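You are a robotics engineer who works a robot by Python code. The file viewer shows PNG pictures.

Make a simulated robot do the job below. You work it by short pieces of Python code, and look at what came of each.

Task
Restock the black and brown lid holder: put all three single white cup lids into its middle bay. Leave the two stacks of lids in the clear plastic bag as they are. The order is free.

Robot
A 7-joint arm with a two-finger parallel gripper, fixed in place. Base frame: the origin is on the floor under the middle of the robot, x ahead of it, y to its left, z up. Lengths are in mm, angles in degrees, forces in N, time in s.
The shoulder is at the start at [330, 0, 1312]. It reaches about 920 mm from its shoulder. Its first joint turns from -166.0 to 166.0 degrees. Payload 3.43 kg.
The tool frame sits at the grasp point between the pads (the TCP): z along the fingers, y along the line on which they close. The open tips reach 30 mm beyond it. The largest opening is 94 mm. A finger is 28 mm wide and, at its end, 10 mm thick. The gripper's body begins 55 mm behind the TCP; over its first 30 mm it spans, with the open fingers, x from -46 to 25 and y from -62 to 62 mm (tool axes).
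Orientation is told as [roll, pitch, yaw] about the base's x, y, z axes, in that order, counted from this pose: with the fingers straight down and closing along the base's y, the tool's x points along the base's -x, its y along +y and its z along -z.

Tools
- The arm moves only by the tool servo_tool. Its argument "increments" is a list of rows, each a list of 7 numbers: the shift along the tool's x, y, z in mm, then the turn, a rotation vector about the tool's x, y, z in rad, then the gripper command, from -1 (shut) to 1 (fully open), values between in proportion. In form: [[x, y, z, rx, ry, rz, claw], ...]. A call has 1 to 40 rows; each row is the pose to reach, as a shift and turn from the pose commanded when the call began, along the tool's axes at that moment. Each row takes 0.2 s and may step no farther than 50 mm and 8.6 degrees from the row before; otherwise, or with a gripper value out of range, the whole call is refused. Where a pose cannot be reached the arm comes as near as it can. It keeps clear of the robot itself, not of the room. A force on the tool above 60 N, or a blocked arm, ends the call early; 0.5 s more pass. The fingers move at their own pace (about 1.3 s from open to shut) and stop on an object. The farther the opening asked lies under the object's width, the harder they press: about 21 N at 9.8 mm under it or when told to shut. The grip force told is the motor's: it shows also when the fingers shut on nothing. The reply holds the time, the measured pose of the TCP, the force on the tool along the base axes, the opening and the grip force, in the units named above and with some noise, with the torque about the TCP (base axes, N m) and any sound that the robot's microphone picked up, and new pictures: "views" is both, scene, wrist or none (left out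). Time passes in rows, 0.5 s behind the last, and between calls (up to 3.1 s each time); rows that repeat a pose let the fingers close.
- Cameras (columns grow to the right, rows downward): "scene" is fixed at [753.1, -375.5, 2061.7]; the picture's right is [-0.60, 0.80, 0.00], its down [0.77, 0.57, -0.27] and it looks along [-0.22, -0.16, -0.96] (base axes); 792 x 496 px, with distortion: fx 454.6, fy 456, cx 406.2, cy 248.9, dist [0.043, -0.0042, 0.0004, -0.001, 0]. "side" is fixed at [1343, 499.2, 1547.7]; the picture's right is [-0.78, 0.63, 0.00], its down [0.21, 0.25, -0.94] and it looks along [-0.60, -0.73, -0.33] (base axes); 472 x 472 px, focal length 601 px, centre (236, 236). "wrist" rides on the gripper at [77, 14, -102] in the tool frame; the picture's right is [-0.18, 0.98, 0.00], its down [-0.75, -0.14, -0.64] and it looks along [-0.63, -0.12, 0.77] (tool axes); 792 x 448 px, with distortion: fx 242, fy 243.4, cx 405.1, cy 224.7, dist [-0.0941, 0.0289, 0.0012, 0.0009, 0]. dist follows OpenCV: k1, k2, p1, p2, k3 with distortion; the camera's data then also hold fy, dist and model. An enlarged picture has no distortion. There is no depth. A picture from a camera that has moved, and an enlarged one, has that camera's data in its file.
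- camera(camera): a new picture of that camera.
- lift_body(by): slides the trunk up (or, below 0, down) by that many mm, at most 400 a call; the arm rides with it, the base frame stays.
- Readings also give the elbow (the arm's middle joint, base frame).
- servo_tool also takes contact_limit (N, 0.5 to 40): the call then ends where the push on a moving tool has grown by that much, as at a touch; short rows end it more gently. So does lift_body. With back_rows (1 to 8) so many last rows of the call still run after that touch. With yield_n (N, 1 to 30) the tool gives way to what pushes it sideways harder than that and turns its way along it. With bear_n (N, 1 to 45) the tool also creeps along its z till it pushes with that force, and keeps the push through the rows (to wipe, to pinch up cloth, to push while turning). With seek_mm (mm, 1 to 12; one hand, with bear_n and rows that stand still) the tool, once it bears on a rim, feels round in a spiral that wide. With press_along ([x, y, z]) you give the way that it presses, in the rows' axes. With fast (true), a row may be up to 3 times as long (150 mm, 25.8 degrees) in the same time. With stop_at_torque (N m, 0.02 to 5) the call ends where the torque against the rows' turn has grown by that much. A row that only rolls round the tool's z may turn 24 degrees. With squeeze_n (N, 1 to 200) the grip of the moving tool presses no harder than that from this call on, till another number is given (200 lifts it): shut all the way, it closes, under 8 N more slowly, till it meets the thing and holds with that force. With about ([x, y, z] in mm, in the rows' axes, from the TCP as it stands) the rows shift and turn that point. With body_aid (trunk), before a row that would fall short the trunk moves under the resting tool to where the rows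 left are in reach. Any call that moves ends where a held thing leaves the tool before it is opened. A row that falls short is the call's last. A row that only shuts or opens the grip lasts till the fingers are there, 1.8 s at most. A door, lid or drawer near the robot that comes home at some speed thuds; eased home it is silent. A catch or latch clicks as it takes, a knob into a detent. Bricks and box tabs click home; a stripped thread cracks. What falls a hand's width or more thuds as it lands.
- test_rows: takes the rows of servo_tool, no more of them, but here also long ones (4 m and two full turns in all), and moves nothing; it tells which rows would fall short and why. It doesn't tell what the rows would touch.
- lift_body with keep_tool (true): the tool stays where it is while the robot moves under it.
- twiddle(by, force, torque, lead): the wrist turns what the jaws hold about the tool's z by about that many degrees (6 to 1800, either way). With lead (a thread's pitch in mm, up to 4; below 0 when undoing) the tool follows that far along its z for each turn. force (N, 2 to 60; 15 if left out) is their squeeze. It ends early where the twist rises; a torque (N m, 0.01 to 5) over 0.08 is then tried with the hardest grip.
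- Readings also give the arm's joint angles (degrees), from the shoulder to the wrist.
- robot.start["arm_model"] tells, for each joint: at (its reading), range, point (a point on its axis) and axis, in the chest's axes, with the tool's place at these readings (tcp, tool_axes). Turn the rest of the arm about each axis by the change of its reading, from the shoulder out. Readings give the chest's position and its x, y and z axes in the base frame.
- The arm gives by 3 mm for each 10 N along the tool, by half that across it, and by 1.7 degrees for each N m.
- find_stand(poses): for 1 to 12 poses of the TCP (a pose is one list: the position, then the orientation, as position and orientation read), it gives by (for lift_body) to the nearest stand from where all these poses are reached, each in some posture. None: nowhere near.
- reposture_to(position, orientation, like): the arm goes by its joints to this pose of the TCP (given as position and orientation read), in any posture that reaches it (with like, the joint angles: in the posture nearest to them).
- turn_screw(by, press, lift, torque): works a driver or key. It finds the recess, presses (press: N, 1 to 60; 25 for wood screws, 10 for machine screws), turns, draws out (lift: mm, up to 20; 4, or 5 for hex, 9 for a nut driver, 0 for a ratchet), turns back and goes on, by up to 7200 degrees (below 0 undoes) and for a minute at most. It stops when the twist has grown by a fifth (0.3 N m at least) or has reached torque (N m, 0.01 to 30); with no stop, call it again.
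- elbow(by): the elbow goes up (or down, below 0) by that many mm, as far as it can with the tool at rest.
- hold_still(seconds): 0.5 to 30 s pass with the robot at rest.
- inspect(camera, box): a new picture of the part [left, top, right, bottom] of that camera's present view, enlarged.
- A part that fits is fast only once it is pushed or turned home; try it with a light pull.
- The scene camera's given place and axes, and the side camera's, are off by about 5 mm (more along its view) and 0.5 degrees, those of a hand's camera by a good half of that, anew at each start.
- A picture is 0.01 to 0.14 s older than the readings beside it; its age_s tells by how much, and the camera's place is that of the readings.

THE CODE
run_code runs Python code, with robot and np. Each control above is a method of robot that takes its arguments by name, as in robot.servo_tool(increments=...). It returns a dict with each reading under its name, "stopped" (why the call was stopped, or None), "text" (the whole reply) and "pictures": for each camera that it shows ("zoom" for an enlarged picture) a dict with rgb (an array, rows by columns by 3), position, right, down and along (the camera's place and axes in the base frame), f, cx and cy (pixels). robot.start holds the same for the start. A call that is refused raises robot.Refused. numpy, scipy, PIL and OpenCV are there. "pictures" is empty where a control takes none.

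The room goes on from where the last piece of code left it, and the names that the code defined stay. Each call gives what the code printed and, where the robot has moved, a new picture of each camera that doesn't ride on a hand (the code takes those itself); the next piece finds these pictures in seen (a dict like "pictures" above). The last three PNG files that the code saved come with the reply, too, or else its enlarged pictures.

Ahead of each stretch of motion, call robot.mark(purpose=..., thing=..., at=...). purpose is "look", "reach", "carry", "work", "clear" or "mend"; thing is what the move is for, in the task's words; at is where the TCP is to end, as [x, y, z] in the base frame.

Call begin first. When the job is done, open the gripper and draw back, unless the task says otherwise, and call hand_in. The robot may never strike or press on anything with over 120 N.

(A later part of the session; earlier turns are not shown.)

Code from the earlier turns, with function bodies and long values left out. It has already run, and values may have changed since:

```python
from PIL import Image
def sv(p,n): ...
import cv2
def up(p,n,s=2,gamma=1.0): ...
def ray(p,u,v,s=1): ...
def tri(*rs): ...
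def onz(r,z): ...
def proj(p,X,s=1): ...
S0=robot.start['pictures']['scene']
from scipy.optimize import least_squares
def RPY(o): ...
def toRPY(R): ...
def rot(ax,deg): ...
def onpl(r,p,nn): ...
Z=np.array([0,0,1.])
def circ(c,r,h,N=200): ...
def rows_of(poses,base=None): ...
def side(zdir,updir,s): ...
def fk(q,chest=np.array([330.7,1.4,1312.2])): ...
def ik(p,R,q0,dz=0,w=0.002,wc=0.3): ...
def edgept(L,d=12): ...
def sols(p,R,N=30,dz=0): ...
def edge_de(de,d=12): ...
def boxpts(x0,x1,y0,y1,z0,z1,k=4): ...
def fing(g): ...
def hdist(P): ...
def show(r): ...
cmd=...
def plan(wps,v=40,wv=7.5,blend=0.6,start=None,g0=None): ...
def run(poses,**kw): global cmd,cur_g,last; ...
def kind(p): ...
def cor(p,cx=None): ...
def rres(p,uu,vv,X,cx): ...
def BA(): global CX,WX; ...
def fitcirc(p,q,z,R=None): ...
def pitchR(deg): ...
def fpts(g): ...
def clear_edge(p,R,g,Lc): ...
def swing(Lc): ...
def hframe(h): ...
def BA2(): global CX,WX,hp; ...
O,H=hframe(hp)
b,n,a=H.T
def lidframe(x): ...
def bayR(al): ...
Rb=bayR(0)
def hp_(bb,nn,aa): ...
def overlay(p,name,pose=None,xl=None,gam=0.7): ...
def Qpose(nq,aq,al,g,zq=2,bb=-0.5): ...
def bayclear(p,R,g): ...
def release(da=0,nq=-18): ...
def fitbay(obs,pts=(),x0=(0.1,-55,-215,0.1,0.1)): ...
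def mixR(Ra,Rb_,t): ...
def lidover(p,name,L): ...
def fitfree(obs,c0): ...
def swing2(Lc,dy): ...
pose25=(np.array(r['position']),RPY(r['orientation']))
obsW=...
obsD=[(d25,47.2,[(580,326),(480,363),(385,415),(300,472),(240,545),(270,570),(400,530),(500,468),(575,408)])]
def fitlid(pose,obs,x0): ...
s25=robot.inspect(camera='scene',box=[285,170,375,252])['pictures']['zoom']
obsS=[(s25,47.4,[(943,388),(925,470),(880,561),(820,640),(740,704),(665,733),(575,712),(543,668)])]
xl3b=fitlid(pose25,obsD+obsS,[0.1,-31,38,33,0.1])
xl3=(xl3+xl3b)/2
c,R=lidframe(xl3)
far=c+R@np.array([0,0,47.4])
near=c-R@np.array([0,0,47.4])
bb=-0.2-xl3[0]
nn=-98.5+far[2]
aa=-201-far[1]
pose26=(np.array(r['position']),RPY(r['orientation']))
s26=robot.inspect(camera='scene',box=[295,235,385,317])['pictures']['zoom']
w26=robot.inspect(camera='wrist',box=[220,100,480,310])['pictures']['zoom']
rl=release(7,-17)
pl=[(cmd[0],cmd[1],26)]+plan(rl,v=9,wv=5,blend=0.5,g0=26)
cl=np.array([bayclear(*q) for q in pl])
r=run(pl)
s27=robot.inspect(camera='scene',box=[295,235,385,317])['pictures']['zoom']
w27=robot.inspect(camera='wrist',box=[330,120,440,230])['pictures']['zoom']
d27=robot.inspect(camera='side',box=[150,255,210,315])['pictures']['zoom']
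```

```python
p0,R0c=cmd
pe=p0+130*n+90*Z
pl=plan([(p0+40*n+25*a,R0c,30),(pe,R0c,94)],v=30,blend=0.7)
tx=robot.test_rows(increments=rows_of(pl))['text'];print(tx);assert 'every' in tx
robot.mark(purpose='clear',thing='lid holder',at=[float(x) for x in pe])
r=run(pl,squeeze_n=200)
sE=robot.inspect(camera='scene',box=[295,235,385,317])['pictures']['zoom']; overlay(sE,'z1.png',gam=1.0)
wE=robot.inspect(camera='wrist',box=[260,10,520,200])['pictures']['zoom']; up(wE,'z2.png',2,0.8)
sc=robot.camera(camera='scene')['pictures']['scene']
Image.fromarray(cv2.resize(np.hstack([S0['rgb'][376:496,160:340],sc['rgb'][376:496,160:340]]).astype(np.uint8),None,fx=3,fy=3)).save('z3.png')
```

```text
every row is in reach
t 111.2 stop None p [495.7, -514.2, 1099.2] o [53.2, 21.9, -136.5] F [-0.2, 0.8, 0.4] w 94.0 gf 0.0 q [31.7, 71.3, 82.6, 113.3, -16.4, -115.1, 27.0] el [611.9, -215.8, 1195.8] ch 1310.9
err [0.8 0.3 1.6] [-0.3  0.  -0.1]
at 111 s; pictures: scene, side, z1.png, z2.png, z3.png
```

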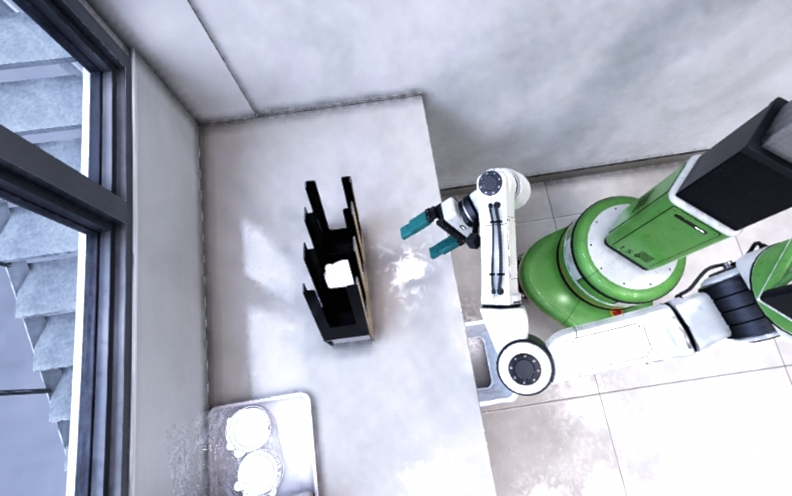

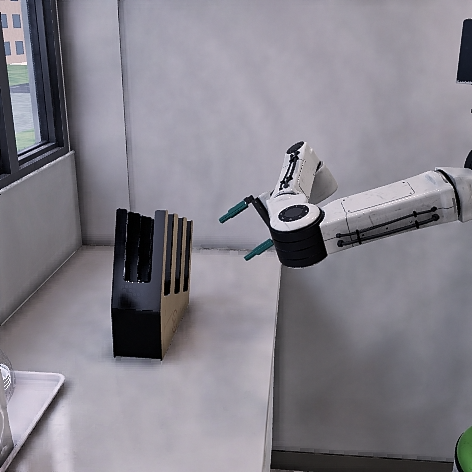

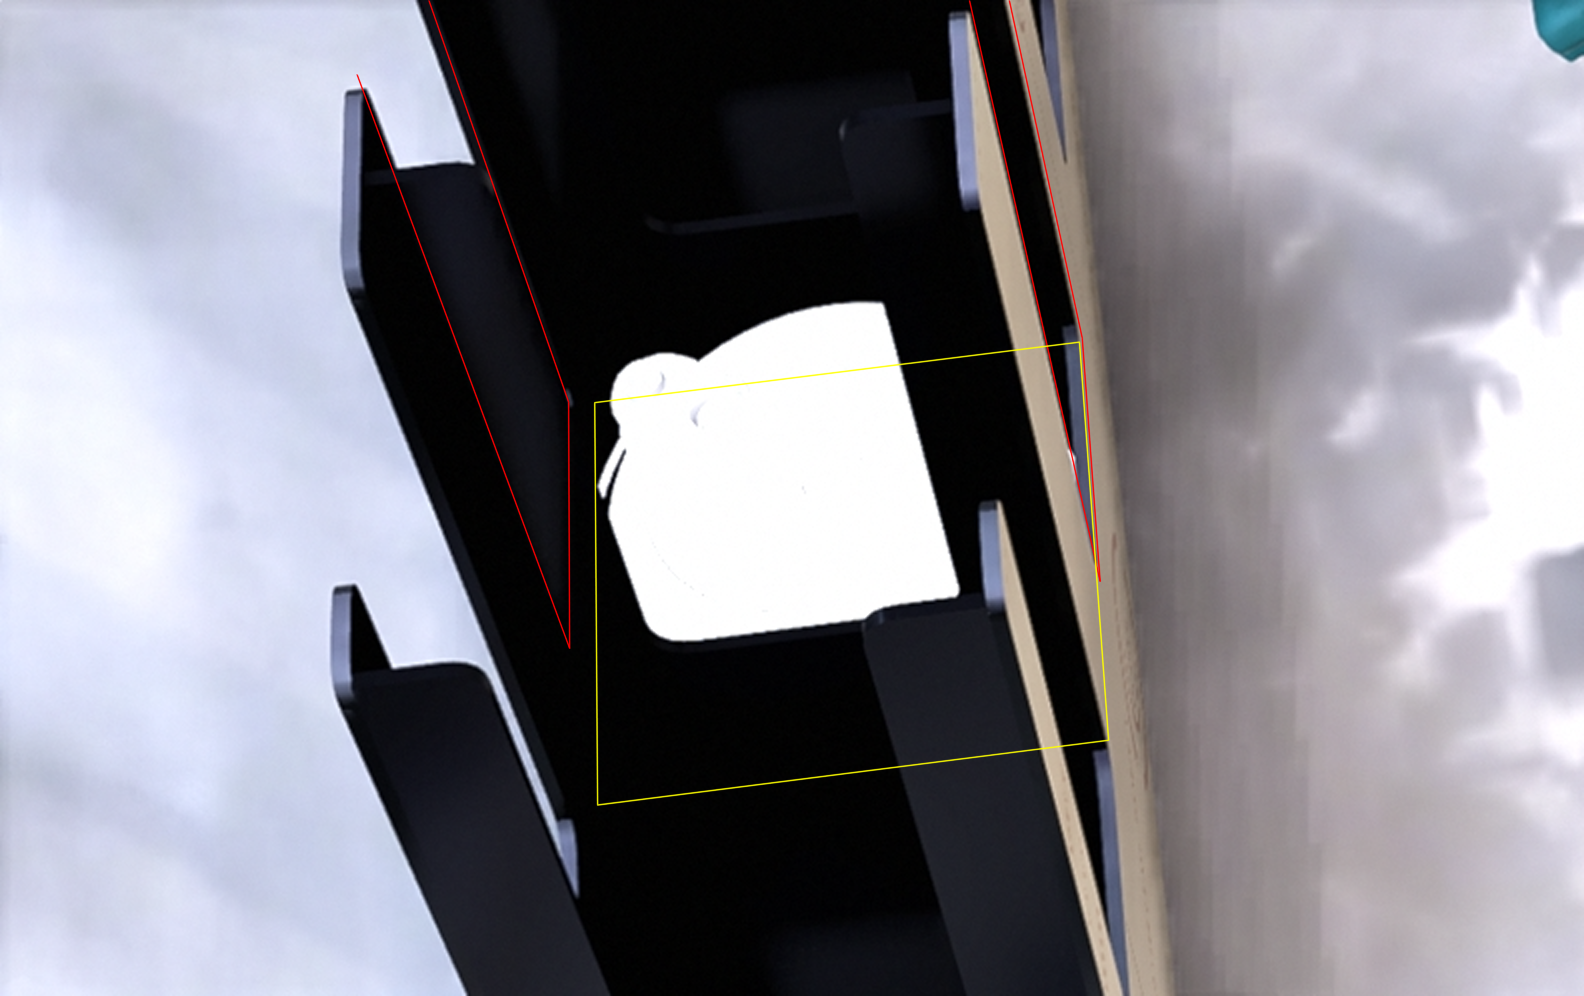

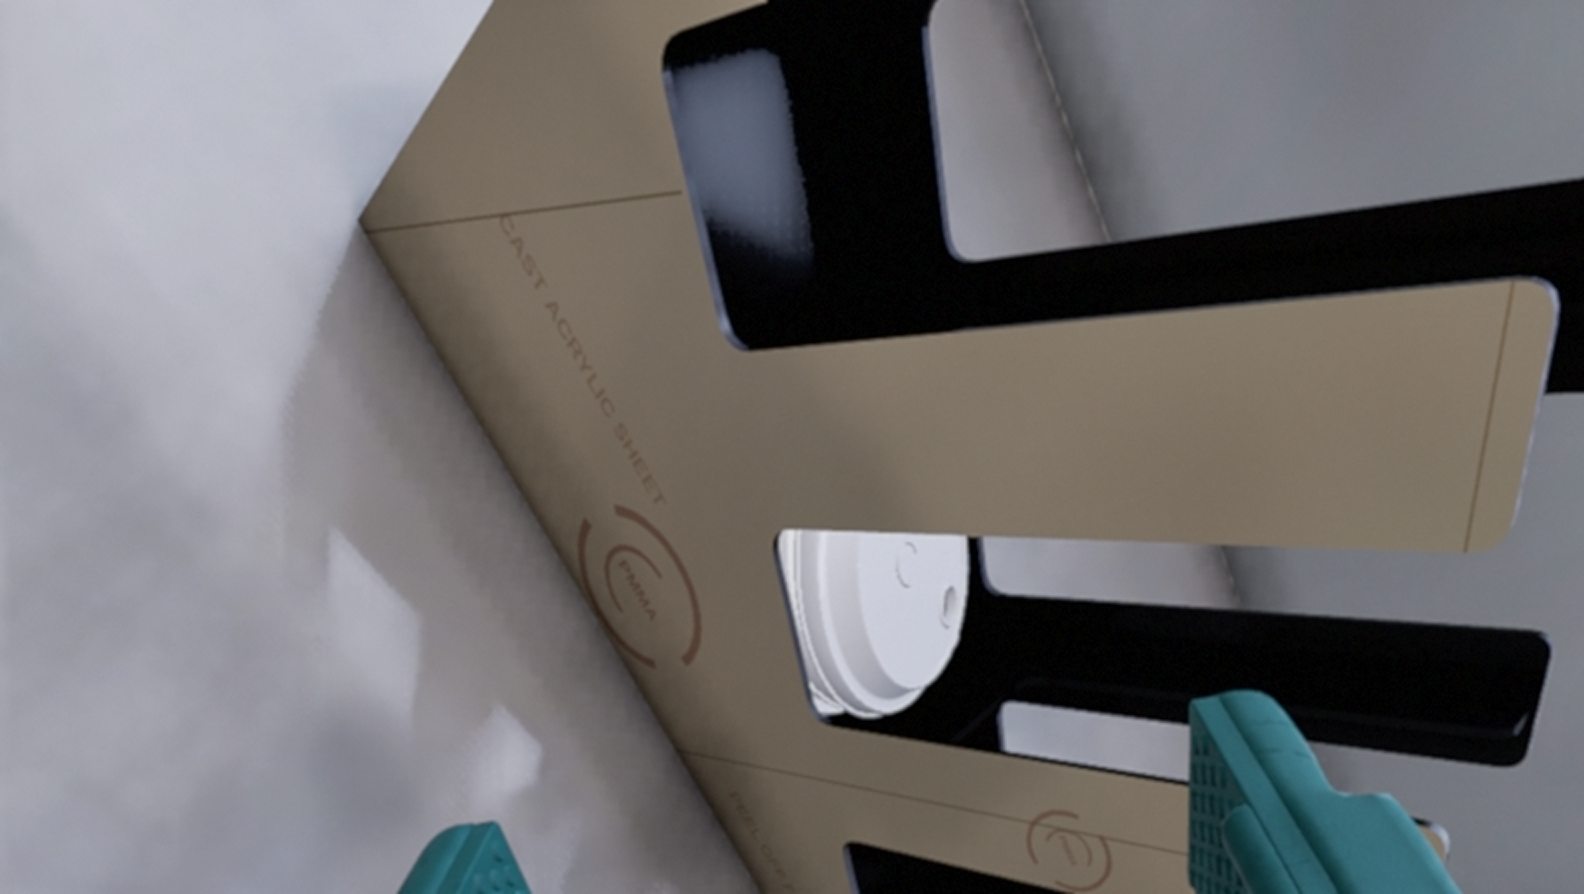

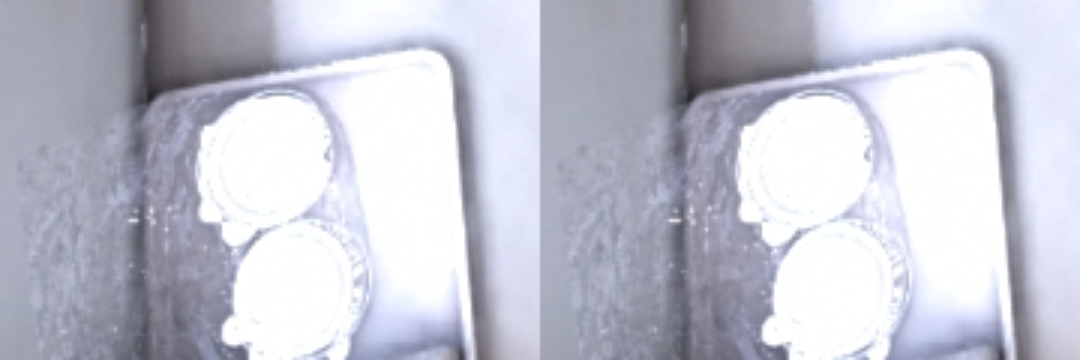

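Request:
hand_in()

```text
Handed in.
```

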